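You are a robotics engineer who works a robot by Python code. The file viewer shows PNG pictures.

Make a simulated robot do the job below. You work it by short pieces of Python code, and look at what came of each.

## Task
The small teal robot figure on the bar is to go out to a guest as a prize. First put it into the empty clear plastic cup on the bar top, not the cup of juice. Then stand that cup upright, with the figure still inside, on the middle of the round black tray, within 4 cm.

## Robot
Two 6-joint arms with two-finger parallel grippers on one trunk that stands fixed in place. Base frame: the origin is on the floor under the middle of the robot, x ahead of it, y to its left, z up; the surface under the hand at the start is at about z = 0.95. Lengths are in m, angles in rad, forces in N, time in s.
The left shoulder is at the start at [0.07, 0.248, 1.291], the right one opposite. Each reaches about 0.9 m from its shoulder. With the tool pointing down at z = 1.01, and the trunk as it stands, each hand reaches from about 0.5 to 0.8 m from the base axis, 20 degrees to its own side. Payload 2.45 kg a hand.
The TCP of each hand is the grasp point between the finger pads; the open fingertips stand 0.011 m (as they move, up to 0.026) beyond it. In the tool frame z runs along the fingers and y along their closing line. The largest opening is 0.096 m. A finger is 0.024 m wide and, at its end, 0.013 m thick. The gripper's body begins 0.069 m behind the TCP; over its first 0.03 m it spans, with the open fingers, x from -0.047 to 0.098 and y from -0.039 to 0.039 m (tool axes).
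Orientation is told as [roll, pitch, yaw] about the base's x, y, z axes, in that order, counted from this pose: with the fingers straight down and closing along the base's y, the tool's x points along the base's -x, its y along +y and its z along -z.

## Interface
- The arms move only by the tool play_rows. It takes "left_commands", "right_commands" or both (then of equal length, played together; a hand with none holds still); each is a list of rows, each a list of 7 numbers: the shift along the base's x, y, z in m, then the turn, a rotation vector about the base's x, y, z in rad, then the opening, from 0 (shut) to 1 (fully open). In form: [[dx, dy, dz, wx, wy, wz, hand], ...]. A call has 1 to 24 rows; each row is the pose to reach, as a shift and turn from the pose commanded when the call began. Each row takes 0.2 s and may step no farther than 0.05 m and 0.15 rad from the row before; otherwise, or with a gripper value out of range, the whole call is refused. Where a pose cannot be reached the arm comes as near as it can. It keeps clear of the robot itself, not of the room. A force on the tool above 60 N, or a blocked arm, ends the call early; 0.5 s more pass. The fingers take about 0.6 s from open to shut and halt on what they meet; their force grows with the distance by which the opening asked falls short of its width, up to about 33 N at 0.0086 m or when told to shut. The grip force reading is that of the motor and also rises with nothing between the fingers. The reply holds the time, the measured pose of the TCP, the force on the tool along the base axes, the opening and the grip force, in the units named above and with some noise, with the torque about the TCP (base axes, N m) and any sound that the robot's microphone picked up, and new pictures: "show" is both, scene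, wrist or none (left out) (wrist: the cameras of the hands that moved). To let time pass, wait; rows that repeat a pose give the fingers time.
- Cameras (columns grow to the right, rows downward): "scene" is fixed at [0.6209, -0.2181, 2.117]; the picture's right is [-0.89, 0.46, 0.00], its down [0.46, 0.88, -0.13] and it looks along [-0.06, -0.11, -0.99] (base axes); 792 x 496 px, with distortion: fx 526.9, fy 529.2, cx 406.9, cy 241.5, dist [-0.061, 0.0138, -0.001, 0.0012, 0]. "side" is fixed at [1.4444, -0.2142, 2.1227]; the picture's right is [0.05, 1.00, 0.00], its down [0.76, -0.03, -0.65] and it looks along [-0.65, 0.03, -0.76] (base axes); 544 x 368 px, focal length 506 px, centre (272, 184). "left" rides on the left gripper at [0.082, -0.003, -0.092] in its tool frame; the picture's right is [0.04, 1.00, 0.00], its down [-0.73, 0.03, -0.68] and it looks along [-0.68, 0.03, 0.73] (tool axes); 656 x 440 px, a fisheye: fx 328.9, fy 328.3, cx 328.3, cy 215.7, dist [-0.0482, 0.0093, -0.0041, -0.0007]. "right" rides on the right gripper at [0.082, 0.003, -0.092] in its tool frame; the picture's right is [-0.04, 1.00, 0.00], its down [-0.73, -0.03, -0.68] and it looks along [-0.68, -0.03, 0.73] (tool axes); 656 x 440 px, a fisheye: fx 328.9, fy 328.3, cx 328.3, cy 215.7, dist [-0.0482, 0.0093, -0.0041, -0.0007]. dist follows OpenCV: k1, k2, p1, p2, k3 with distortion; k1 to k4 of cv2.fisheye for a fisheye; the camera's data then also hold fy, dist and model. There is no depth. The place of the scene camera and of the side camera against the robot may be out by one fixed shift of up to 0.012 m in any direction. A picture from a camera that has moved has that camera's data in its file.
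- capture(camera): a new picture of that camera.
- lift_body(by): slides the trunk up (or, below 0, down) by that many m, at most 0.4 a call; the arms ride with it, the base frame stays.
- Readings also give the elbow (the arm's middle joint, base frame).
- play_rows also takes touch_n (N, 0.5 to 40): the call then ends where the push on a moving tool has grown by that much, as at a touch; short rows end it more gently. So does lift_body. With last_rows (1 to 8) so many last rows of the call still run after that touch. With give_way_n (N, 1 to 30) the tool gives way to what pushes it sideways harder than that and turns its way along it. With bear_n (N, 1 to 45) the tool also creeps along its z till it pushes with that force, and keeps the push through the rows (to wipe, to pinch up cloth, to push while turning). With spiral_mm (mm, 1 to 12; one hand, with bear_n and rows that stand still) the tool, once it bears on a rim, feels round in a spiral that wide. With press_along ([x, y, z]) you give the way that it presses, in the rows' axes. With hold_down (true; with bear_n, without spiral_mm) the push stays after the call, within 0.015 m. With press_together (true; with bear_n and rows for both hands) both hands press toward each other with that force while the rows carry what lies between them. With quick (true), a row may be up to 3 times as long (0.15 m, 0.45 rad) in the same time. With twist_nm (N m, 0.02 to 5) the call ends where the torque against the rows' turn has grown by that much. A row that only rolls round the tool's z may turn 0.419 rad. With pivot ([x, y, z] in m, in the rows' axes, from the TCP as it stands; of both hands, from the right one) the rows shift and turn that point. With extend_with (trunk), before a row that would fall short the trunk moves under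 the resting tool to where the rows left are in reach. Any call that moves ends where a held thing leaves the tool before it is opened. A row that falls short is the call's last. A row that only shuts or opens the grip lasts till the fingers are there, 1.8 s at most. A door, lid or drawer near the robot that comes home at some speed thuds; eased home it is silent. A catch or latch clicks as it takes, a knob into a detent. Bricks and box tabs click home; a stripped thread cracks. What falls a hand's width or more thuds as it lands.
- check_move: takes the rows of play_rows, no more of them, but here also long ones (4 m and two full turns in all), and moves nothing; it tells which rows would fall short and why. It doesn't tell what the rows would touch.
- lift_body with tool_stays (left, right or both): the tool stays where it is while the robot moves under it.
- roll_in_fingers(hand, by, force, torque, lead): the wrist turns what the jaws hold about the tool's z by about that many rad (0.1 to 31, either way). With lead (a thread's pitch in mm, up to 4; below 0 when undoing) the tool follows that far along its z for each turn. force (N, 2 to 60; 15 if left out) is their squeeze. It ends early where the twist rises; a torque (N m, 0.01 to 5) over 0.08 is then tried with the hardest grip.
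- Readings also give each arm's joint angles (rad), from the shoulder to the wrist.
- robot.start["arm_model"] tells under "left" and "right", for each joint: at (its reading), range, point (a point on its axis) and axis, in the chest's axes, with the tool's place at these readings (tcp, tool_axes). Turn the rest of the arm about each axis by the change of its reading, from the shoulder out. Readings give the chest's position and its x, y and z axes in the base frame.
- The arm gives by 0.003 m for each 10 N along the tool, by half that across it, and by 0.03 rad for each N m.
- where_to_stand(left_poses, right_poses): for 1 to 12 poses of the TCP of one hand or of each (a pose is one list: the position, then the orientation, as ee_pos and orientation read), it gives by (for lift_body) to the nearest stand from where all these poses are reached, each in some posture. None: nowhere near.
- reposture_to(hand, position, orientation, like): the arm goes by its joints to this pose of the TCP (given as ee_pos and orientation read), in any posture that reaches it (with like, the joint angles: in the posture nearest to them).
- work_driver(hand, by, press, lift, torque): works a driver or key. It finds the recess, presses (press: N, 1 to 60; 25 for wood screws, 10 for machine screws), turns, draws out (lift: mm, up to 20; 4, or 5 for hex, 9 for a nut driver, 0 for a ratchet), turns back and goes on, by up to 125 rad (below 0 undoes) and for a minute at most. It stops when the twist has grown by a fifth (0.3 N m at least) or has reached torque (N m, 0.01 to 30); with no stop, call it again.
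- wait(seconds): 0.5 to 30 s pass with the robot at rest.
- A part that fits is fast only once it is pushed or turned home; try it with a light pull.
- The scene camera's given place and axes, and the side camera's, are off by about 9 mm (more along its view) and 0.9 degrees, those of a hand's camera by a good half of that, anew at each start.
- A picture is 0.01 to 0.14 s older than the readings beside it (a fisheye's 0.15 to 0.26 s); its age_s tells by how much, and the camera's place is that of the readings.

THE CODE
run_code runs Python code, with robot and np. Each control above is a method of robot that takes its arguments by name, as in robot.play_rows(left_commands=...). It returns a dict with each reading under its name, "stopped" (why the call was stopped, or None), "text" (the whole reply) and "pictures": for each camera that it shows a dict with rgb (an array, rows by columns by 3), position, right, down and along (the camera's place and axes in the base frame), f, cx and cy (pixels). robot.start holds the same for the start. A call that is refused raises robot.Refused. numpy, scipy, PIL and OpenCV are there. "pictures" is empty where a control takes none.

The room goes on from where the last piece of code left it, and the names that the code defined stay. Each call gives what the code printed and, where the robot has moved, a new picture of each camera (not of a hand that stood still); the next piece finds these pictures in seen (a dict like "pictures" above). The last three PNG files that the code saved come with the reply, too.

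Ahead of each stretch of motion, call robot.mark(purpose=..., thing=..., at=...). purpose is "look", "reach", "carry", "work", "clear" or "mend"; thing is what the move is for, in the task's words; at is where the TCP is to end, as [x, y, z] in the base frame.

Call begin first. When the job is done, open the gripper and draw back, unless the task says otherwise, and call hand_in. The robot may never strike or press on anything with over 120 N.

Request:
begin()

```text
The code runs in /workdir/runs/start0.
time_s: 0.0
left_ee_pos: [0.5631, 0.2475, 1.2658]
left_orientation: [0.0, 0.001, -0.001]
left_wrist_force: [0.1, 0.5, 0.7]
left_torque: [0.0, 0.02, 0.04]
left_width: 0.0961
left_finger_force: 0.0
left_joint angles: [2.649, 0.0, 0.0, 1.616, 0.0, -1.03, 0.0]
left_elbow: [0.2743, 0.2477, 1.6061]
right_ee_pos: [0.5644, -0.2479, 1.3232]
right_orientation: [0.0, 0.001, 0.0]
right_wrist_force: [0.0, 0.5, 0.1]
right_torque: [0.01, 0.0, -0.01]
right_width: 0.0958
right_finger_force: 0.1
right_joint angles: [2.704, 0.0, 0.0, 1.51, 0.0, -1.192, 0.0]
right_elbow: [0.2567, -0.2496, 1.6179]
trunk travel left (down, up): [-0.775, 0.065]
chest position: [0.0054, 0.0008, 1.2909]
chest axes: [[1.0, 0.0, -0.0038], [0.0, 1.0, 0.0], [0.0038, 0.0, 1.0]]
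at 0 s; pictures: scene, right, left, side
```

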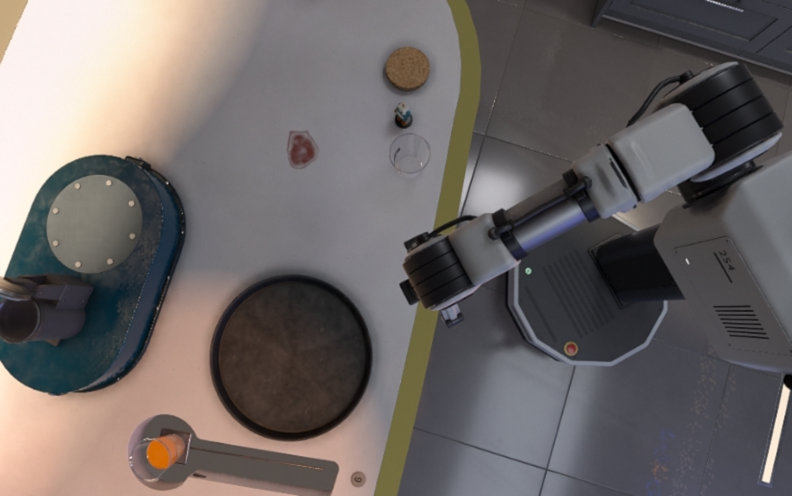

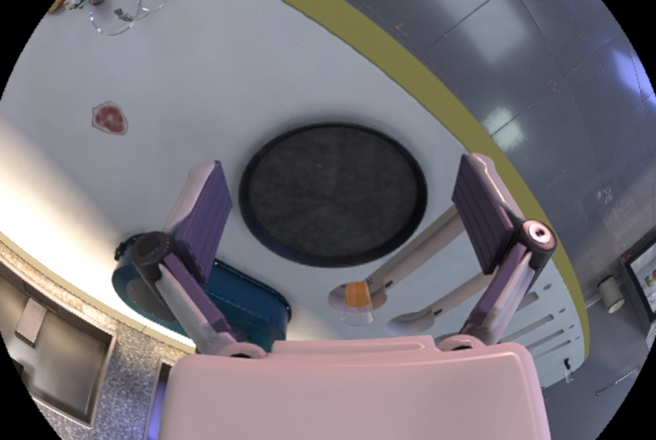

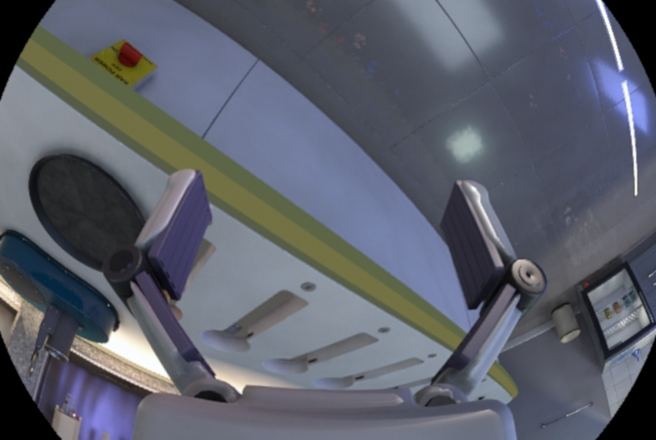

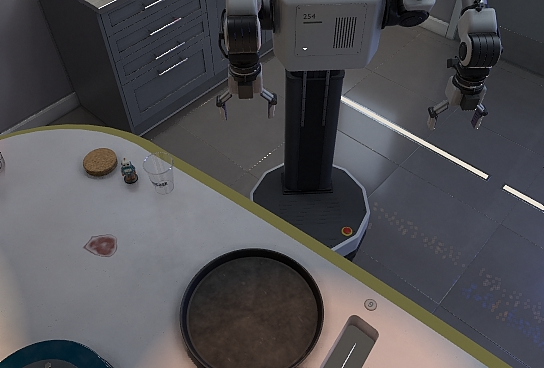

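```python
import cv2, json
from PIL import Image
S=robot.start
print(S.keys())
for k,p in S['pictures'].items():
    print(k,{a:(b if a!='rgb' else b.shape) for a,b in p.items()})
print(S['arm_model'])
def crop(p,box,s,name):
    im=Image.fromarray(p['rgb'] if isinstance(p,dict) else p).crop(box)
    im=im.resize((im.width*s,im.height*s),Image.BICUBIC); im.save(name)
crop(S['pictures']['scene'],(360,30,460,190),6,'a.png')
crop(S['pictures']['side'],(70,130,200,210),8,'b.png')
crop(S['pictures']['right'],(30,0,200,80),6,'c.png')
```

```text
dict_keys(['stopped', 'text', 'time_s', 'left_ee_pos', 'left_orientation', 'left_wrist_force', 'left_torque', 'left_width', 'left_finger_force', 'left_joint angles', 'left_elbow', 'right_ee_pos', 'right_orientation', 'right_wrist_force', 'right_torque', 'right_width', 'right_finger_force', 'right_joint angles', 'right_elbow', 'trunk travel left (down, up)', 'chest position', 'chest axes', 'pictures', 'arm_model'])
scene {'position': array([ 0.6209, -0.2181,  2.117 ]), 'right': array([-0.8882,  0.4595,  0.    ]), 'down': array([ 0.4558,  0.8811, -0.1264]), 'along': array([-0.0581, -0.1123, -0.992 ]), 'f': 526.9, 'cx': 406.9, 'cy': 241.5, 'fy': 529.2, 'dist': array([-0.061 ,  0.0138, -0.001 ,  0.0012,  0.    ]), 'model': 'radial', 'age_s': 0.039, 'rgb': (496, 792, 3)}
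right {'position': array([ 0.4812, -0.2457,  1.4154]), 'right': array([ 4.110e-02,  9.992e-01, -5.000e-04]), 'down': array([ 0.7348, -0.0298,  0.6777]), 'along': array([ 0.677 , -0.0282, -0.7354]), 'f': 328.9, 'cx': 328.3, 'cy': 215.7, 'fy': 328.3, 'dist': array([-0.0482,  0.0093, -0.0041, -0.0007]), 'model': 'fisheye', 'age_s': 0.199, 'rgb': (440, 656, 3)}
left {'position': array([0.4837, 0.2454, 1.3587]), 'right': array([-0.0393,  0.9992,  0.0013]), 'down': array([0.734 , 0.028 , 0.6786]), 'along': array([ 0.678 ,  0.0276, -0.7345]), 'f': 328.9, 'cx': 328.3, 'cy': 215.7, 'fy': 328.3, 'dist': array([-0.0482,  0.0093, -0.0041, -0.0007]), 'model': 'fisheye', 'age_s': 0.171, 'rgb': (440, 656, 3)}
side {'position': array([ 1.4444, -0.2142,  2.1227]), 'right': array([0.0455, 0.999 , 0.    ]), 'down': array([ 0.7564, -0.0345, -0.6532]), 'along': array([-0.6525,  0.0297, -0.7572]), 'f': 505.5, 'cx': 272.0, 'cy': 184.0, 'age_s': 0.031, 'rgb': (368, 544, 3)}
{'left': {'at': [2.64871, 0.00017, 0.0, 1.61548, 0.0, -1.03044, 0.0], 'range': [[-1.15192, 2.96706], [-0.40143, 2.56563], [0.0, 0.0], [0.03491, 2.51327], [-2.86234, 2.86234], [-2.00713, 2.00713], [-3.00197, 3.00197]], 'point': [[0.0651, 0.1759, 0.0005], [0.0651, 0.2482, 0.0005], [0.1181, 0.2483, 0.1], [0.269, 0.2483, 0.3177], [0.3705, 0.2483, 0.2937], [0.5527, 0.2483, 0.186], [0.5531, 0.2483, 0.131]], 'axis': [[0.0, -1.0, 0.0], [-0.8828, 0.0, 0.4698], [0.0, 0.0, 0.0], [0.0, 1.0, -0.0001], [-0.8609, 0.0, 0.5087], [0.0, -1.0, 0.0], [-0.0066, 0.0, 1.0]], 'slides': [False, False, False, False, False, False, False], 'tcp': [0.5541, 0.2483, -0.0206], 'tool_axes': [[-1.0, 0.0, -0.0066], [0.0, 1.0, 0.0], [0.0066, 0.0, -1.0]]}, 'right': {'at': [2.70386, 0.00017, 0.0, 1.50971, 0.0, -1.19136, 0.0], 'range': [[-1.15192, 2.96706], [-0.40143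, 2.56563], [0.0, 0.0], [0.03491, 2.51327], [-2.86234, 2.86234], [-2.00713, 2.00713], [-3.00197, 3.00197]], 'point': [[0.0651, -0.1759, 0.0005], [0.0651, -0.2482, 0.0005], [0.1125, -0.2482, 0.1028], [0.2512, -0.2482, 0.3284], [0.3553, -0.2482, 0.321], [0.5524, -0.2482, 0.2439], [0.5527, -0.2482, 0.1889]], 'axis': [[0.0, -1.0, 0.0], [0.9073, 0.0, -0.4204], [0.0, 0.0, 0.0], [0.0, 1.0, 0.0001], [0.9313, 0.0, -0.3643], [0.0, -1.0, 0.0], [0.0066, 0.0, -1.0]], 'slides': [False, False, False, False, False, False, False], 'tcp': [0.5537, -0.2482, 0.0373], 'tool_axes': [[-1.0, 0.0, -0.0066], [0.0, 1.0, 0.0], [0.0066, 0.0, -1.0]]}}
at 0 s; pictures: a.png, b.png, c.png
```

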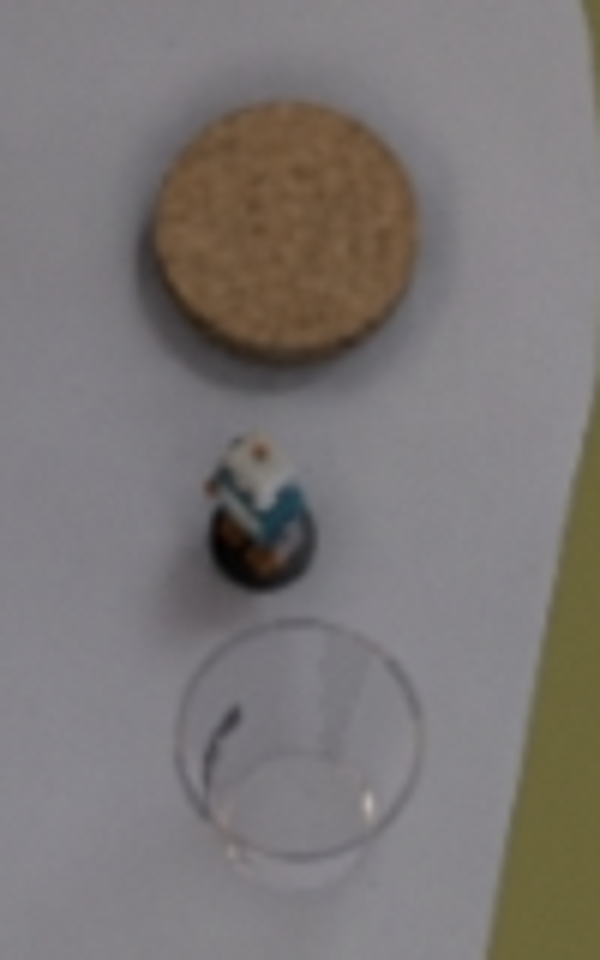

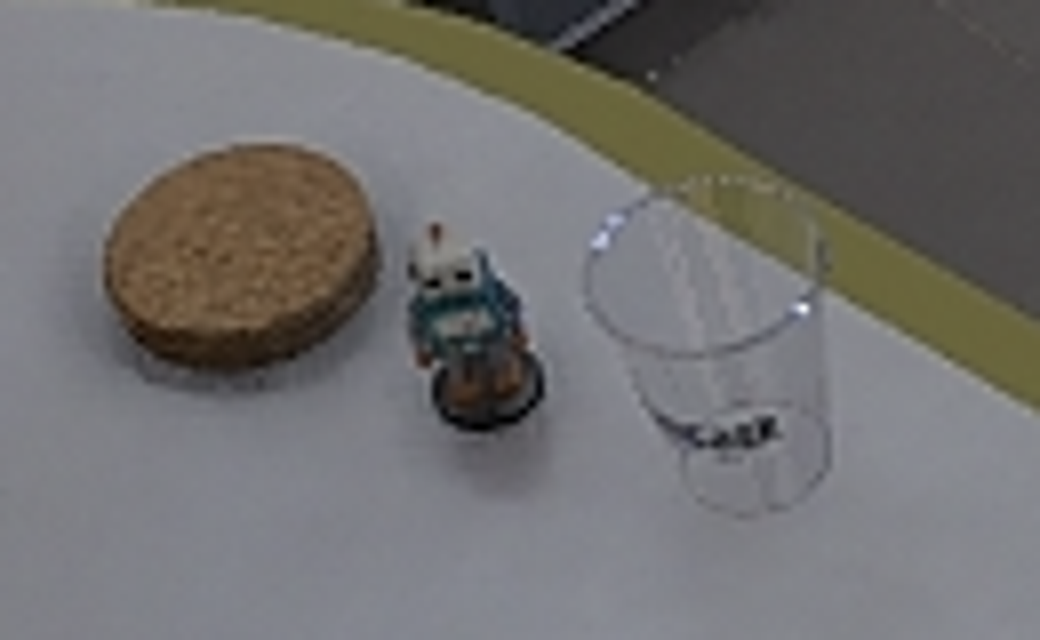

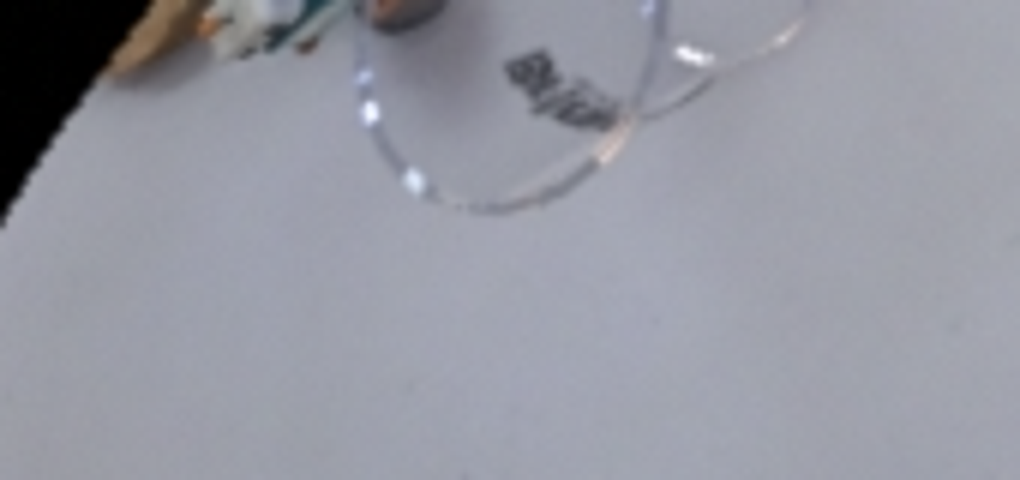

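```python
def ray(p,uv):
    uv=np.array(uv,float).reshape(-1,1,2)
    K=np.array([[p['f'],0,p['cx']],[0,p.get('fy',p['f']),p['cy']],[0,0,1]])
    m=p.get('model')
    if m=='fisheye': n=cv2.fisheye.undistortPoints(uv,K,np.array(p['dist'],float))
    elif m=='radial': n=cv2.undistortPoints(uv,K,np.array(p['dist'],float))
    else: n=cv2.undistortPoints(uv,K,None)
    n=n.reshape(-1,2)
    d=n[:,:1]*p['right']+n[:,1:]*p['down']+p['along']
    d/=np.linalg.norm(d,axis=1,keepdims=True)
    return d[0] if len(d)==1 else d
def proj(p,X):
    X=np.array(X,float).reshape(-1,3)-p['position']
    C=np.stack([X@p['right'],X@p['down'],X@p['along']],1)
    K=np.array([[p['f'],0,p['cx']],[0,p.get('fy',p['f']),p['cy']],[0,0,1]])
    m=p.get('model')
    if m=='fisheye': u,_=cv2.fisheye.projectPoints(C.reshape(-1,1,3),np.zeros(3),np.zeros(3),K,np.array(p['dist'],float))
    else: u,_=cv2.projectPoints(C.reshape(-1,1,3),np.zeros(3),np.zeros(3),K,np.array(p['dist'],float) if m=='radial' else None)
    return u.reshape(-1,2)
def onz(p,uv,z):
    d=np.atleast_2d(ray(p,uv)); t=(z-p['position'][2])/d[:,2]
    r=p['position']+d*t[:,None]
    return r[0] if len(r)==1 else r
def tri(*obs):
    A=np.zeros((3,3));b=np.zeros(3)
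    for p,uv in obs:
        d=ray(p,uv);M=np.eye(3)-np.outer(d,d);A+=M;b+=M@p['position']
    X=np.linalg.solve(A,b)
    return X,[round(float(np.linalg.norm(np.cross(X-p['position'],ray(p,uv)))),4) for p,uv in obs]
def getpic(c):
    r=robot.capture(camera=c)
    return r['pictures'][c] if 'pictures' in r else r
def avg(c,n=6):
    ps=[getpic(c) for _ in range(n)]
    p=dict(ps[-1]); p['rgb']=np.mean([q['rgb'].astype(float) for q in ps],0).round().astype(np.uint8); return p
np.set_printoptions(precision=4,suppress=True)
sc=avg('scene');sd=avg('side');r0=avg('right')
def z(box,s,u,v): return (box[0]+(u+.5)/s-.5, box[1]+(v+.5)/s-.5)
A=(360,30);B=(70,130)
for n,a,b in [('coaster top',(287,226),(240,238)),('antenna',(260,452),(435,232)),('figbase',(263,540),(488,385)),('rim',(299,739),(706,265)),('cupbase',(297,822),(756,460))]:
    print(n,tri((sc,z(A,6,*a)),(sd,z(B,8,*b))))
print('tray',tri((sc,(291,357)),(sd,(252,314)),(r0,(333,195))))
print('stain',tri((sc,(302,149)),(sd,(101,245)),(r0,(110,118))))
print('stain',tri((sc,(302,149)),(sd,(101,245))))
print('9',tri((sc,(358,479)),(sd,(370.5,304.5))))
crop(sc,(370,85,450,190),9,'a.png')
crop(sd,(105,140,190,205),12,'b.png')
crop(sc,(190,255,400,460),4,'c.png')
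```

```text
coaster top (array([ 0.3804, -0.681 ,  1.028 ]), [0.0002, 0.0002])
antenna (array([ 0.4393, -0.587 ,  1.0884]), [0.0001, 0.0001])
figbase (array([ 0.4394, -0.5857,  1.0069]), [0.0, 0.0])
rim (array([ 0.4763, -0.486 ,  1.1061]), [0.0008, 0.0008])
cupbase (array([ 0.4764, -0.486 ,  1.0026]), [0.0012, 0.0012])
tray (array([ 0.8736, -0.244 ,  0.9531]), [0.0197, 0.0112, 0.0162])
stain (array([ 0.6554, -0.6424,  0.9666]), [0.0125, 0.0072, 0.0094])
stain (array([ 0.6667, -0.6345,  0.9948]), [0.0011, 0.0011])
9 (array([0.8711, 0.0492, 0.9921]), [0.0041, 0.0041])
at 0 s; pictures: a.png, b.png, c.png
```

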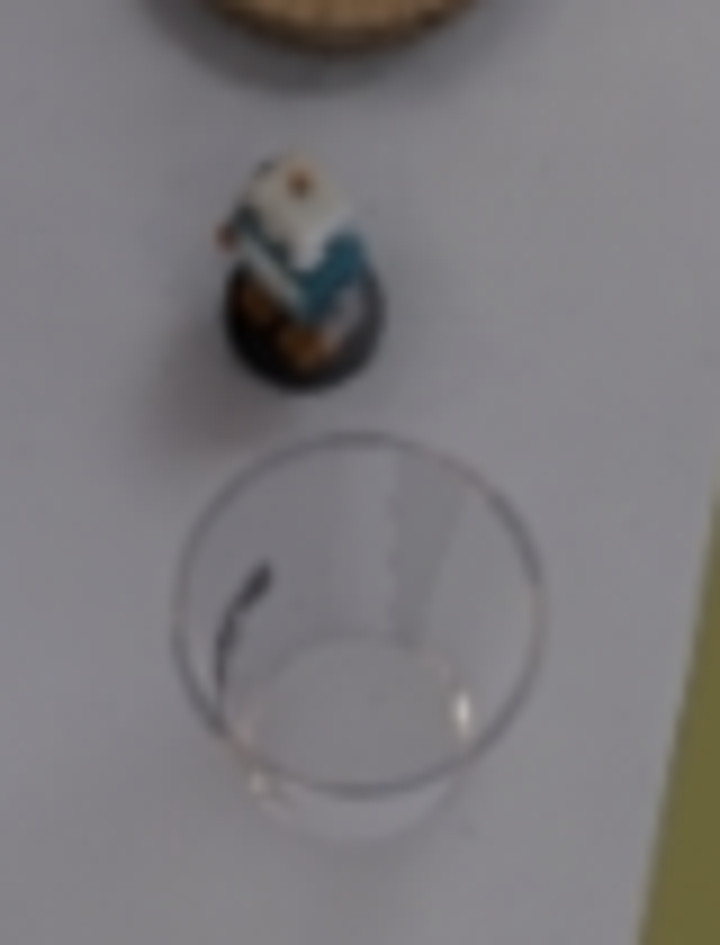

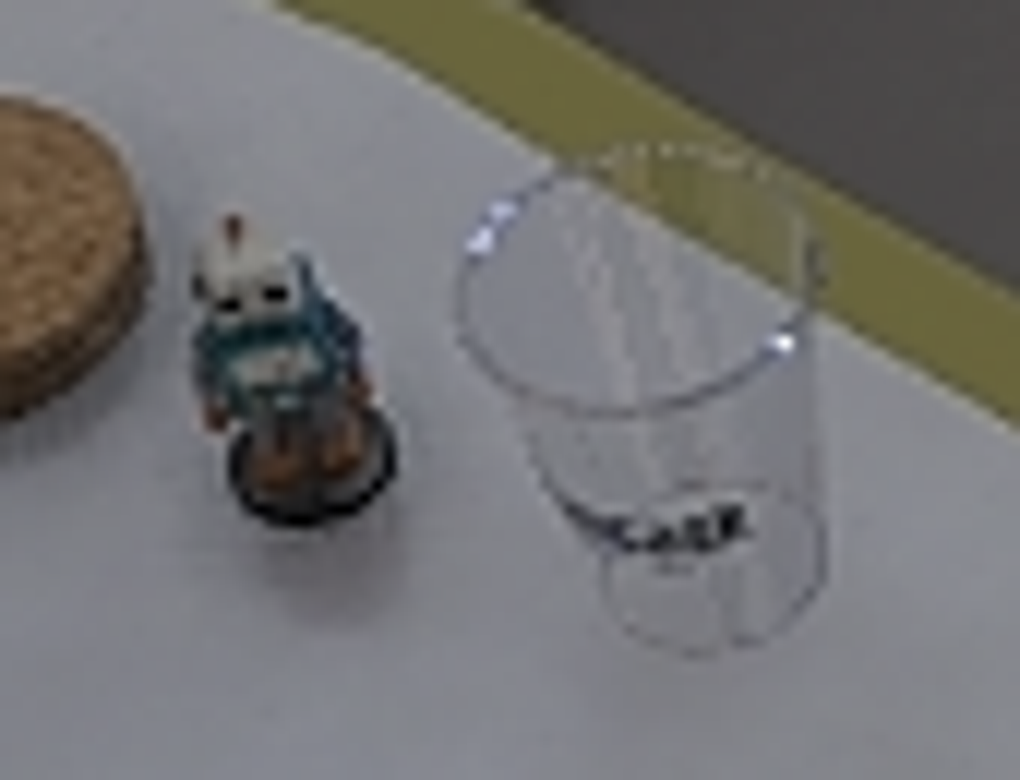

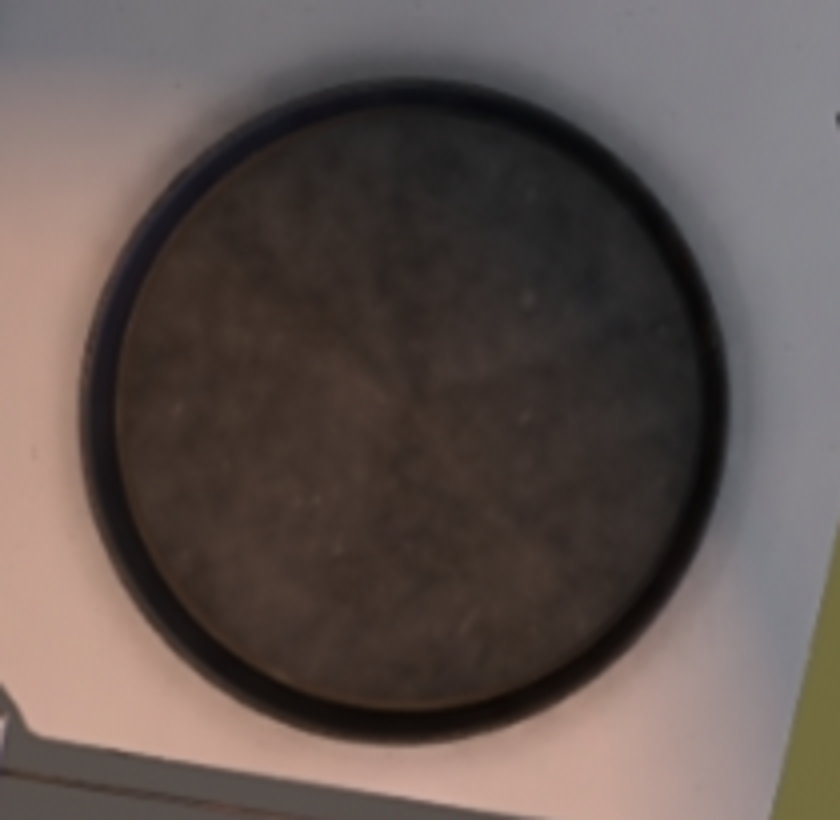

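```python
l0=avg('left')
def ov(p,pts,box,s,name,gain=1.0):
    im=Image.fromarray(np.clip(p['rgb'].astype(float)*gain,0,255).astype(np.uint8)).crop(box)
    im=np.array(im.resize((im.width*s,im.height*s),Image.BICUBIC))
    if pts is not None and len(pts):
        for u,v in proj(p,pts):
            if np.isfinite(u) and abs(u)<5000 and abs(v)<5000:
                cv2.circle(im,(int(round((u-box[0]+.5)*s-.5)),int(round((v-box[1]+.5)*s-.5))),2,(255,0,0),-1)
    Image.fromarray(im).save(name)
R=np.array(S['right_ee_pos']);L=np.array(S['left_ee_pos'])
pts=[c+np.array([0,s*0.048,-0.011]) for c in (R,L) for s in(-1,1)]+[R,L]
ov(sd,pts,(200,50,300,135),10,'a.png',1.8)
ov(sd,pts,(410,60,510,145),10,'b.png',1.8)
ov(r0,None,(0,0,656,440),2,'c.png',1.1)
print(proj(r0,pts[:2]),proj(sc,pts[:2]))
```

```text
[[218.4527 198.539 ]
 [445.6423 191.5102]] [[416.2852 246.3481]
 [445.4453 302.3131]]
at 0 s; pictures: a.png, b.png, c.png
```

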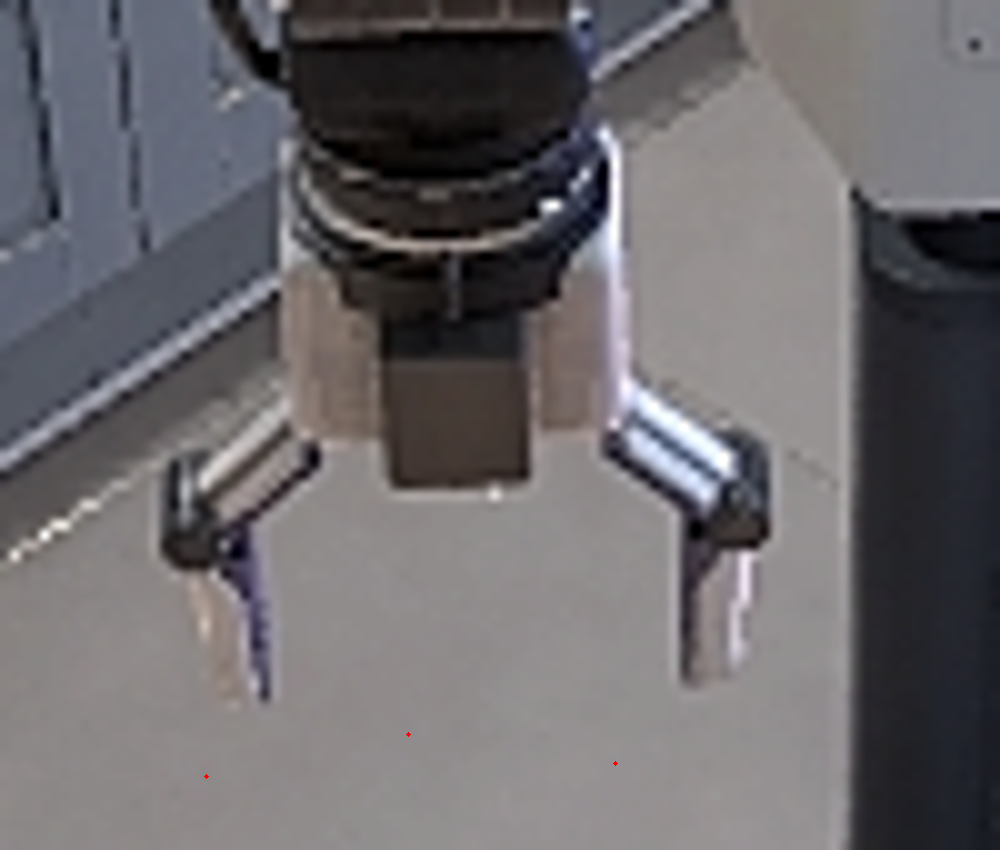

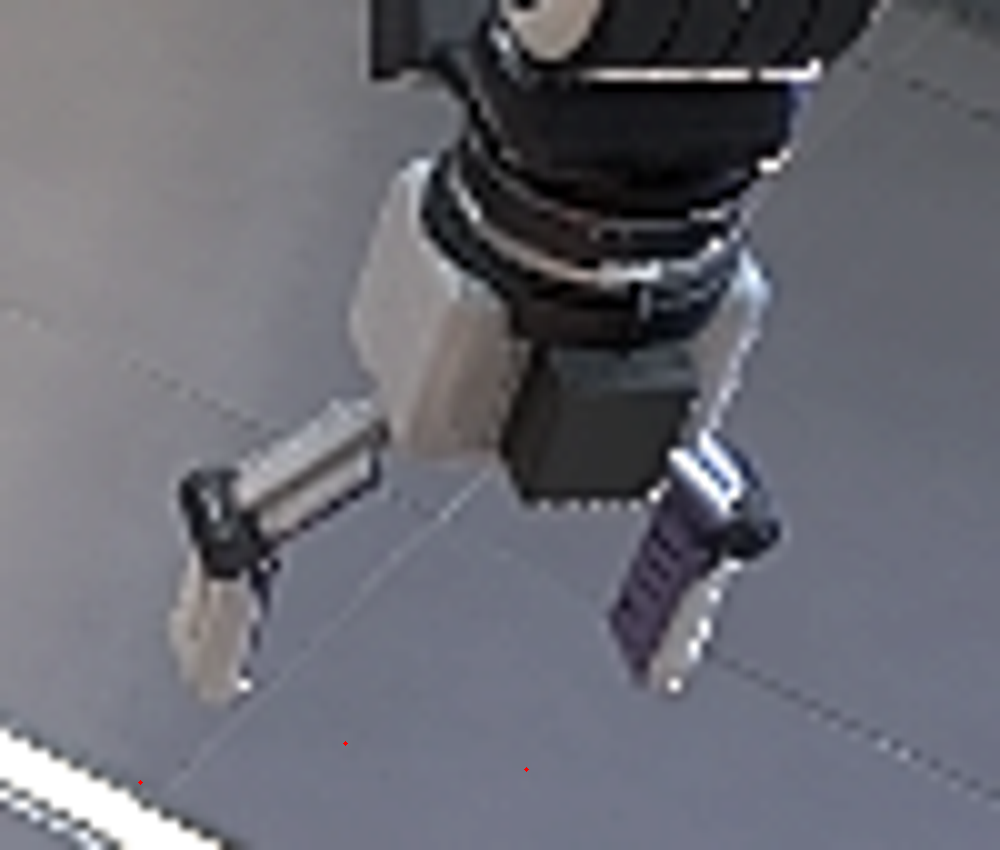

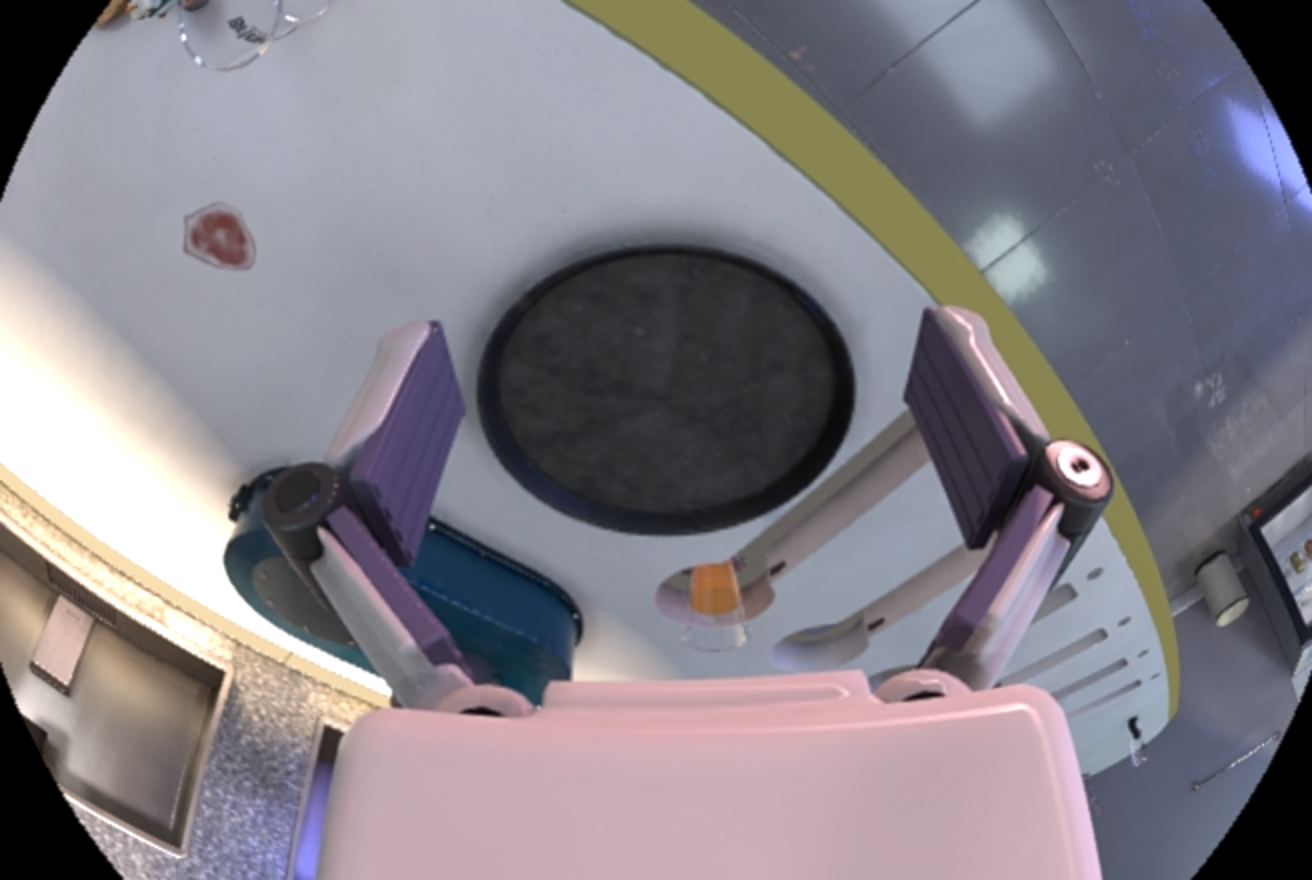

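```python
from scipy import ndimage as ni
from scipy.optimize import least_squares
from scipy.spatial.transform import Rotation as Rot
cams={'sc':sc,'sd':sd,'r0':r0,'l0':l0}
def gray(p): return p['rgb'].astype(float).mean(2)
def edge_along(img,P,N,half=5,sign=1):
    out=[]
    t=np.arange(-half,half+.01,.1)
    g=ni.gaussian_filter(img,0.6)
    for p,n in zip(P,N):
        q=p[None]+t[:,None]*n[None]
        if q[:,0].min()<0 or q[:,1].min()<0 or q[:,0].max()>img.shape[1]-1 or q[:,1].max()>img.shape[0]-1: continue
        v=ni.map_coordinates(g,[q[:,1],q[:,0]],order=3,prefilter=True) if False else ni.map_coordinates(g,[q[:,1],q[:,0]],order=1)
        d=ni.gaussian_filter1d(v,5,order=1)*sign
        out.append(q[np.argmax(d)])
    return np.array(out)
def dark_contour(p,seed,thr):
    m=(gray(p)<thr).astype(np.uint8)
    lab,n=ni.label(m); m=ni.binary_fill_holes(lab==lab[seed[1],seed[0]]).astype(np.uint8)
    c=max(cv2.findContours(m,cv2.RETR_EXTERNAL,cv2.CHAIN_APPROX_NONE)[0],key=len)[:,0].astype(float)
    return c
tray={}
for k,seed,thr in [('sc',(291,357),85),('sd',(252,314),75),('r0',(333,195),100),('l0',(80,200),85)]:
    c=dark_contour(cams[k],seed,thr)
    if k=='sd': c=c[(c[:,1]<362)&(c[:,0]>170)&(c[:,0]<326)]
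    if k=='l0': c=c[((c[:,0]<100)|((c[:,1]<195)&(c[:,0]<135)))&(c[:,1]<265)&(c[:,1]>145)&(c[:,0]>20)]
    c=c[::6]
    n=c-np.array(seed);n/=np.linalg.norm(n,axis=1,keepdims=True)
    tray[k]=edge_along(gray(cams[k]),c,n,3)
def olive(p):
    r=p['rgb'].astype(float); return (r[...,0]+r[...,1])/2-r[...,2]
edge={}
def seg(k,poly,half=7):
    P=[];N=[]
    for a,b in zip(poly[:-1],poly[1:]):
        a=np.array(a,float);b=np.array(b,float);L_=np.linalg.norm(b-a);t=(b-a)/L_
        for s in np.arange(0,L_,10): P.append(a+t*s);N.append([t[1],-t[0]])
    return edge_along(olive(cams[k]),np.array(P),np.array(N),half)
edge['sc']=np.vstack([seg('sc',[(455,112),(436,215)]),seg('sc',[(412,330),(376,490)])])
edge['sd']=seg('sd',[(180,172),(330,270),(465,360)])
edge['r0']=seg('r0',[(286,2),(350,45),(420,105),(460,143)])
edge['l0']=np.vstack([seg('l0',[(22,62),(90,118),(160,170)]),seg('l0',[(225,215),(330,282),(430,342)])])
ims=[]
for k,p in cams.items():
    im=np.zeros((496,792,3),np.uint8); im[:p['rgb'].shape[0],:p['rgb'].shape[1]]=p['rgb']
    for u,v in np.vstack([tray[k],edge[k]]): cv2.circle(im,(int(round(u)),int(round(v))),1,(255,0,0),-1)
    ims.append(im)
Image.fromarray(np.vstack([np.hstack(ims[:2]),np.hstack(ims[2:])])).save('a.png')
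crop(l0,(200,260,460,400),5,'b.png')
```

```text
at 0 s; pictures: a.png, b.png
```

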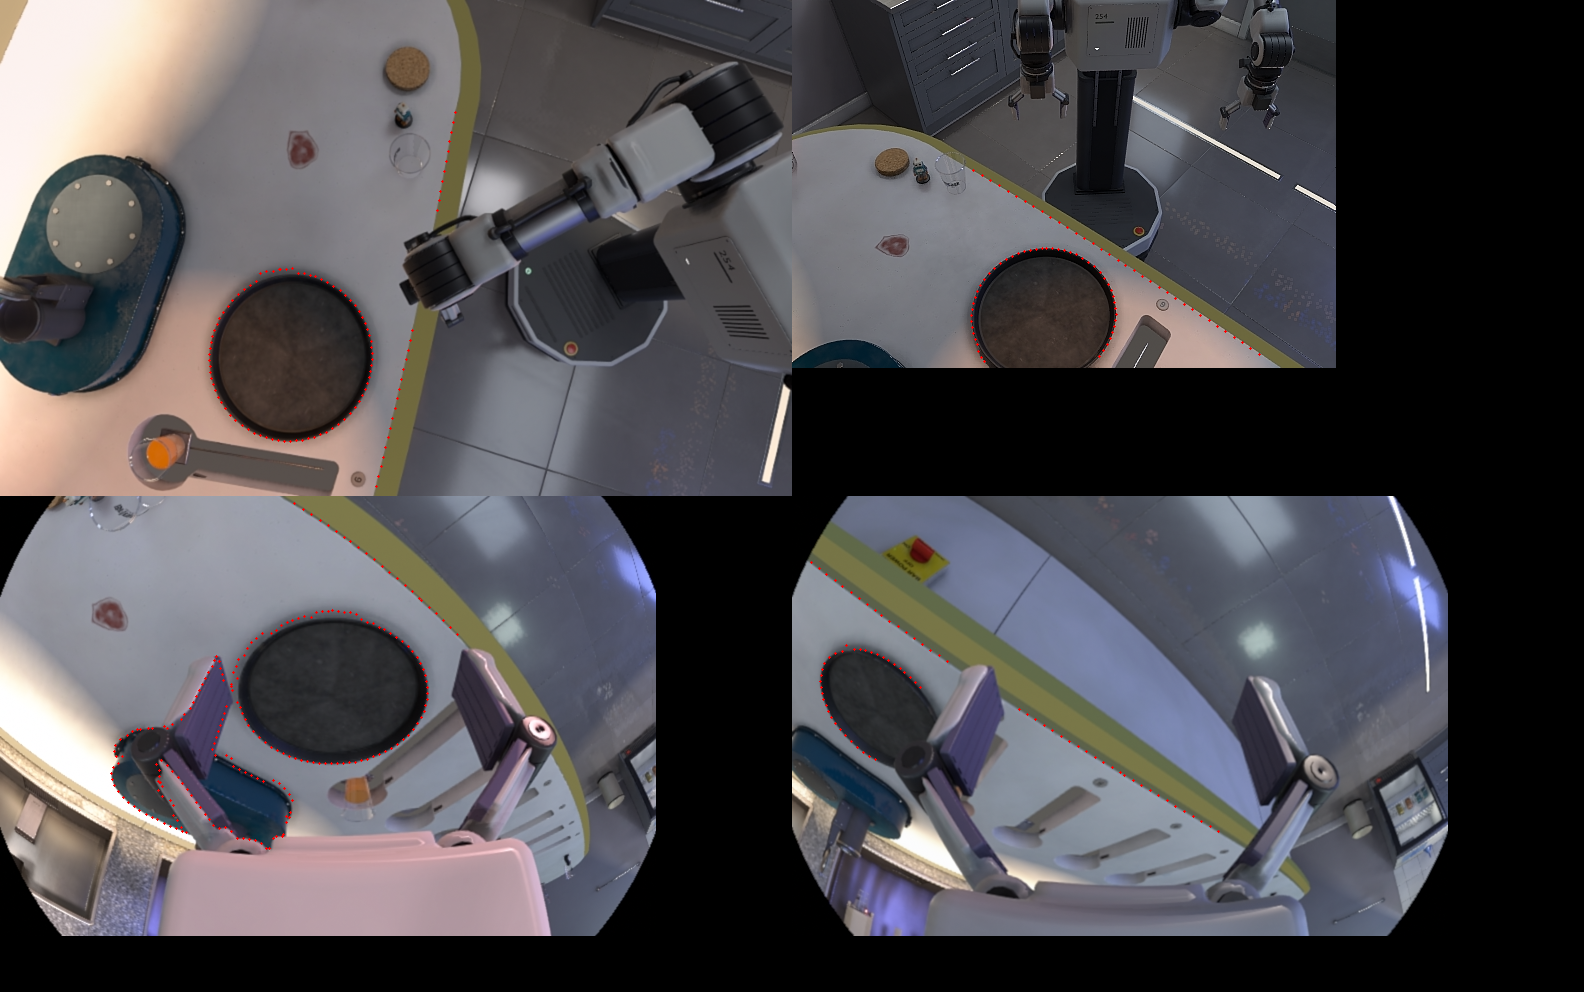

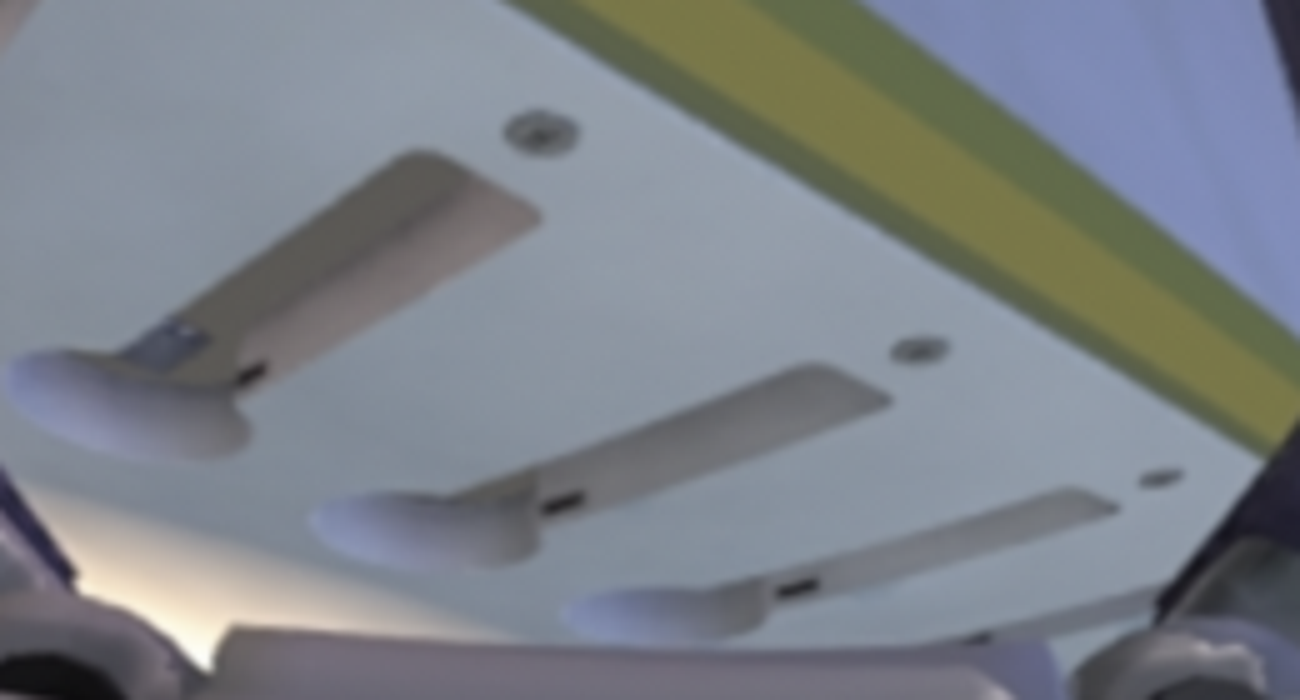

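```python
def ell(c,a,b,n=48):
    t=np.linspace(0,2*np.pi,n,endpoint=False)
    return np.stack([c[0]+a*np.cos(t),c[1]+b*np.sin(t)],1),np.stack([np.cos(t),np.sin(t)],1)
tray['sc']=edge_along(gray(sc),*ell((291,357),81,83),3)
tray['r0']=edge_along(gray(r0),*ell((333,195),94,72),3)
tray['l0']=tray['l0']
def adj(p,x):
    q=dict(p);Rm=Rot.from_rotvec(x[3:6]).as_matrix()
    q['position']=p['position']+x[:3]
    for k in('right','down','along'): q[k]=Rm@p[k]
    return q
names=['sc','sd','r0','l0']
feat={ 'stain':{'sc':(301.5,149),'sd':(101,245),'r0':(109.5,118)},
 'nine':{'sc':(358,479),'sd':(370.5,304.5)},
 'ant':{'sc':z(A,6,260,452),'sd':z(B,8,435,232),'r0':z((30,0),6,207,28)},
 'estop':{'sc':(571,348.5),'sd':(347,231)},
}
tips=[(R+[.011,-.048,-.011],z((200,50),10,267,698)),(R+[.011,.048,-.011],z((200,50),10,684,686)),(L+[.011,-.048,-.011],z((410,60),10,245,697)),(L+[.011,.048,-.011],z((410,60),10,645,688))]
def unpack(x):
    C={k:adj(cams[k],x[6*i:6*i+6]) for i,k in enumerate(names)}
    return C,x[24:28],x[28:31],x[31:].reshape(-1,3)
def res(x):
    C,T,E,F=unpack(x);r=[]
    for i,k in enumerate(names):
        s=(0.008,0.009) if i<2 else (0.003,0.005)
        r+=list(x[6*i:6*i+3]/s[0])+list(x[6*i+3:6*i+6]/s[1])
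        P=onz(C[k],tray[k],T[2]); r+=list((np.linalg.norm(P[:,:2]-T[:2],axis=1)-T[3])/0.004)
        if k!='l0':
            P=onz(C[k],edge[k],E[2]); r+=list((P[:,0]*np.cos(E[0])+P[:,1]*np.sin(E[0])-E[1])/0.006)
    for (n,o),X in zip(feat.items(),F):
        for k,uv in o.items(): r+=list((proj(C[k],X)[0]-uv)/1.0)
    r.append((F[0,2]-F[1,2])/0.002)
    for X,uv in tips: r+=list((proj(C['sd'],X)[0]-uv)/0.8)
    return np.array(r)
x0=np.r_[np.zeros(24),.87,-.24,.98,.17, -0.63,0.65,.97, .66,-.63,.96,.87,.05,.96,.44,-.59,1.05,.2,.1,.2]
o=least_squares(res,x0,loss='soft_l1')
C,T,E,F=unpack(o.x);print(o.x[:24].reshape(4,6),T,E,F,o.cost,sep='\n')
print(res(o.x)[-31:])
for n,a,b in [('coaster top',(287,226),(240,238)),('antenna',(260,452),(435,232)),('figbase',(263,540),(488,385)),('rim',(299,739),(706,265)),('cupbase',(297,822),(756,460))]:
    print(n,tri((C['sc'],z(A,6,*a)),(C['sd'],z(B,8,*b))))
```

```text
[[-0.0039  0.0012  0.     -0.0105  0.0072 -0.0032]
 [-0.0076 -0.0017 -0.0075 -0.0087 -0.0214  0.009 ]
 [-0.0017 -0.0009 -0.0001 -0.0011 -0.001  -0.0003]
 [ 0.0015 -0.0046 -0.0003  0.0132  0.0048 -0.001 ]]
[ 0.8811 -0.2558  0.9597  0.1776]
[-0.6977  0.5946  0.9245]
[[ 0.6576 -0.6696  0.9322]
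 [ 0.8699  0.0453  0.9331]
 [ 0.4143 -0.6237  1.0208]
 [ 0.1438  0.1625  0.1935]]
24.988091986174766
[-0.0626 -0.4276 -0.2891  0.3489  0.394  -0.4437 -0.6427  0.1388  0.5114
 -0.4959  0.2714  1.0725 -0.5618 -0.1181 -0.1997 -0.9465  0.5031 -0.0923
 -0.2099 -0.3986  0.6526 -0.0876 -0.4286  0.2073 -0.4022  0.077  -0.5109
 -0.3508  0.6882 -0.9912  0.2569]
coaster top (array([ 0.3465, -0.7284,  0.9444]), [0.0011, 0.0011])
antenna (array([ 0.4121, -0.6251,  1.0144]), [0.0002, 0.0002])
figbase (array([ 0.4114, -0.6252,  0.926 ]), [0.0, 0.0])
rim (array([ 0.4531, -0.5165,  1.0363]), [0.0003, 0.0003])
cupbase (array([ 0.4522, -0.5181,  0.9245]), [0.0001, 0.0001])
at 0 s; pictures: none, as the robot has not moved
```

```python
M=S['arm_model']['right']; CP=np.array(S['chest position']); CA=np.array(S['chest axes']).T
R0=np.diag([-1.,1,-1])
idx=[0,1,3,4,5,6]
def fk(q,dz=0,allp=False):
    Rm=np.eye(3);t=np.zeros(3);pts=[]
    for j,qq in zip(idx,q):
        a=np.array(M['axis'][j],float);a/=np.linalg.norm(a);p=np.array(M['point'][j])
        pts.append(CA@(Rm@p+t)+CP+[0,0,dz])
        Rj=Rot.from_rotvec(a*(qq-M['at'][j])).as_matrix()
        t=Rm@(p-Rj@p)+t;Rm=Rm@Rj
    P=CA@(Rm@np.array(M['tcp'])+t)+CP+[0,0,dz];Q=CA@Rm@np.array(M['tool_axes']).T
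    return (P,Q,pts) if allp else (P,Q)
lo=np.array([M['range'][j][0] for j in idx]);hi=np.array([M['range'][j][1] for j in idx])
q0=np.array([M['at'][j] for j in idx])
print(fk(q0))
def ori(yaw,tilt=0,roll=0): # degrees; tilt>0: fingers lean forward
    return Rot.from_euler('xyz',[roll,-tilt,yaw],degrees=True)
def ik(P,O,q,dz=0):
    Q=O.as_matrix()@R0
    def f(x):
        p,r=fk(x,dz); return np.r_[p-P,0.2*Rot.from_matrix(r@Q.T).as_rotvec(),1e-4*(x-q)]
    o=least_squares(f,np.clip(q,lo+1e-4,hi-1e-4),bounds=(lo,hi)); return o.x,np.linalg.norm(o.fun[:6])
fig=np.array([.415,-.62,1.0]);cup=np.array([.455,-.515,1.01]);tr=np.array([.88,-.255,1.02])
for yaw in(16,-74):
    print('fig',yaw,ik(fig,ori(yaw),q0),ik(cup,ori(yaw),q0))
for dz in(0,-.1):
  for tilt in(45,50,55,60,70):
    for yaw in (0,-20,15):
        print('tray',dz,tilt,yaw,ik(tr,ori(yaw,tilt),np.array([1.5,0,.6,0,.1,0]),dz))
for yaw in(-60,-35,-15,0,15):
    print('cup',yaw,ik(cup,ori(yaw,55),np.array([1.5,0.4,1.9,0,.8,0])))
```

```text
(array([ 0.5592, -0.2474,  1.3261]), array([[-1.    ,  0.    ,  0.0028],
       [ 0.    ,  1.    ,  0.    ],
       [-0.0028,  0.    , -1.    ]]))
fig 16 (array([ 2.6509,  1.3396,  1.6476, -1.3804, -1.0641, -0.1937]), np.float64(4.041918205763779e-07)) (array([ 2.433 ,  0.9446,  1.8159, -1.1519, -0.7388,  0.0171]), np.float64(2.0654291280992845e-07))
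fig -74 (array([ 2.6509,  1.3396,  1.6476, -1.3804, -1.0641,  1.3771]), np.float64(5.103904811567018e-07)) (array([ 2.433 ,  0.9446,  1.8159, -1.1519, -0.7388,  1.5879]), np.float64(3.725993960314499e-07))
tray 0 45 0 (array([ 1.6549,  0.0118,  0.597 ,  0.0282, -0.2727, -0.0361]), np.float64(4.345584454430982e-08))
tray 0 45 -20 (array([ 1.5766, -0.0629,  0.4178, -0.6293, -0.5015,  0.8683]), np.float64(2.479317254216064e-07))
tray 0 45 15 (array([ 1.6102,  0.0686,  0.4941,  0.5868, -0.4233, -0.7847]), np.float64(2.524801019560673e-07))
tray 0 50 0 (array([ 1.6844,  0.0122,  0.7134,  0.0847, -0.0987, -0.093 ]), np.float64(1.157433969509158e-07))
tray 0 50 -20 (array([ 1.6251, -0.0712,  0.5741, -0.9723, -0.3847,  1.2193]), np.float64(6.039431920295581e-07))
tray 0 50 15 (array([ 1.6488,  0.0755,  0.629 ,  0.9725, -0.3068, -1.176 ]), np.float64(7.152557801444292e-07))
tray 0 55 0 (array([ 1.695 ,  0.0124,  0.792 , -0.16  ,  0.0576,  0.1515]), np.float64(3.4928007377332103e-07))
tray 0 55 -20 (array([ 1.6421, -0.0784,  0.6649,  1.7471,  0.3486, -1.4978]), np.float64(1.0391004975247908e-06))
tray 0 55 15 (array([ 1.6629,  0.0815,  0.714 , -1.6373,  0.2752,  1.4317]), np.float64(1.2025894450733608e-06))
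tray 0 60 0 (array([ 1.6927,  0.0127,  0.845 , -0.0507,  0.1997,  0.0422]), np.float64(4.625718927938704e-08))
tray 0 60 -20 (array([ 1.6424, -0.085 ,  0.7214,  1.3638,  0.3778, -1.1154]), np.float64(6.833086450455108e-07))
tray 0 60 15 (array([ 1.662 ,  0.087 ,  0.7687, -1.1826,  0.3205,  0.9774]), np.float64(6.55994122945018e-07))
tray 0 70 0 (array([ 1.6587,  0.0129,  0.8916, -0.0264,  0.4547,  0.0183]), np.float64(5.247838252250823e-08))
tray 0 70 -20 (array([ 1.6091, -0.0945,  0.7654,  0.9175,  0.5309, -0.68  ]), np.float64(2.578979823192449e-07))
tray 0 70 15 (array([ 1.6283,  0.0947,  0.8134, -0.7438,  0.5021,  0.5468]), np.float64(1.9637230158639693e-07))
tray -0.1 45 0 (array([ 1.8652,  0.0122,  0.7338,  0.017 , -0.346 , -0.0267]), np.float64(3.164365041628752e-08))
tray -0.1 45 -20 (array([ 1.8115, -0.0653,  0.6124, -0.5678, -0.5313,  0.8139]), np.float64(1.9378554089848703e-07))
tray -0.1 45 15 (array([ 1.8326,  0.0711,  0.6595,  0.5   , -0.4683, -0.7044]), np.float64(1.8509280253316243e-07))
tray -0.1 50 0 (array([ 1.8946,  0.0127,  0.8464,  0.0378, -0.1757, -0.0479]), np.float64(4.1033942788296927e-08))
tray -0.1 50 -20 (array([ 1.8477, -0.0742,  0.7382, -0.8387, -0.4146,  1.0902]), np.float64(4.189087226546441e-07))
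tray -0.1 50 15 (array([ 1.8659,  0.0787,  0.7792,  0.7896, -0.3427, -0.9987]), np.float64(4.5381000636720994e-07))
tray -0.1 55 0 (array([ 1.909 ,  0.0131,  0.9305,  0.3873, -0.0201, -0.3978]), np.float64(2.668647945712743e-06))
tray -0.1 55 -20 (array([ 1.8652, -0.0826,  0.8272, -1.2143, -0.3557,  1.4688]), np.float64(7.589990338932825e-07))
tray -0.1 55 15 (array([ 1.8821,  0.0859,  0.866 ,  1.2512, -0.2782, -1.4634]), np.float64(9.720299091566881e-07))
tray -0.1 60 0 (array([ 1.9121,  0.0134,  0.9937, -0.0673,  0.129 ,  0.0566]), np.float64(7.297166823260032e-08))
tray -0.1 60 -20 (array([ 1.87  , -0.0899,  0.8923,  1.5209,  0.3598, -1.2652]), np.float64(7.424802069992163e-07))
tray -0.1 60 15 (array([ 1.8863,  0.0921,  0.9302, -1.3769,  0.2914,  1.1633]), np.float64(8.1722512289771e-07))
tray -0.1 70 0 (array([ 1.8912,  0.0139,  1.0698, -0.0277,  0.4004,  0.017 ]), np.float64(6.046549859504074e-08))
tray -0.1 70 -20 (array([ 1.8506, -0.1017,  0.9674,  0.9796,  0.4977, -0.7276]), np.float64(2.7319015377562897e-07))
tray -0.1 70 15 (array([ 1.8663,  0.102 ,  1.0055, -0.8046,  0.4603,  0.5929]), np.float64(2.233095939262378e-07))
cup -60 (array([ 2.1222,  0.6185,  2.2327,  0.6097,  1.2894, -0.1743]), np.float64(5.3349099883124636e-08))
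cup -35 (array([ 2.2698,  1.1155,  2.3061,  0.0813,  1.2449, -0.7384]), np.float64(2.863601482090456e-07))
cup -15 (array([ 2.5068,  1.5711,  2.259 , -0.0094,  0.9659, -1.411 ]), np.float64(0.020696121359856934))
cup 0 (array([ 2.4878,  1.571 ,  2.1724, -0.0783,  0.7191, -1.5064]), np.float64(0.04515581427741872))
cup 15 (array([ 2.5036,  1.571 ,  1.9544, -0.0755,  0.2025, -1.6512]), np.float64(0.06090194623788892))
at 0 s; pictures: none, as the robot has not moved
```

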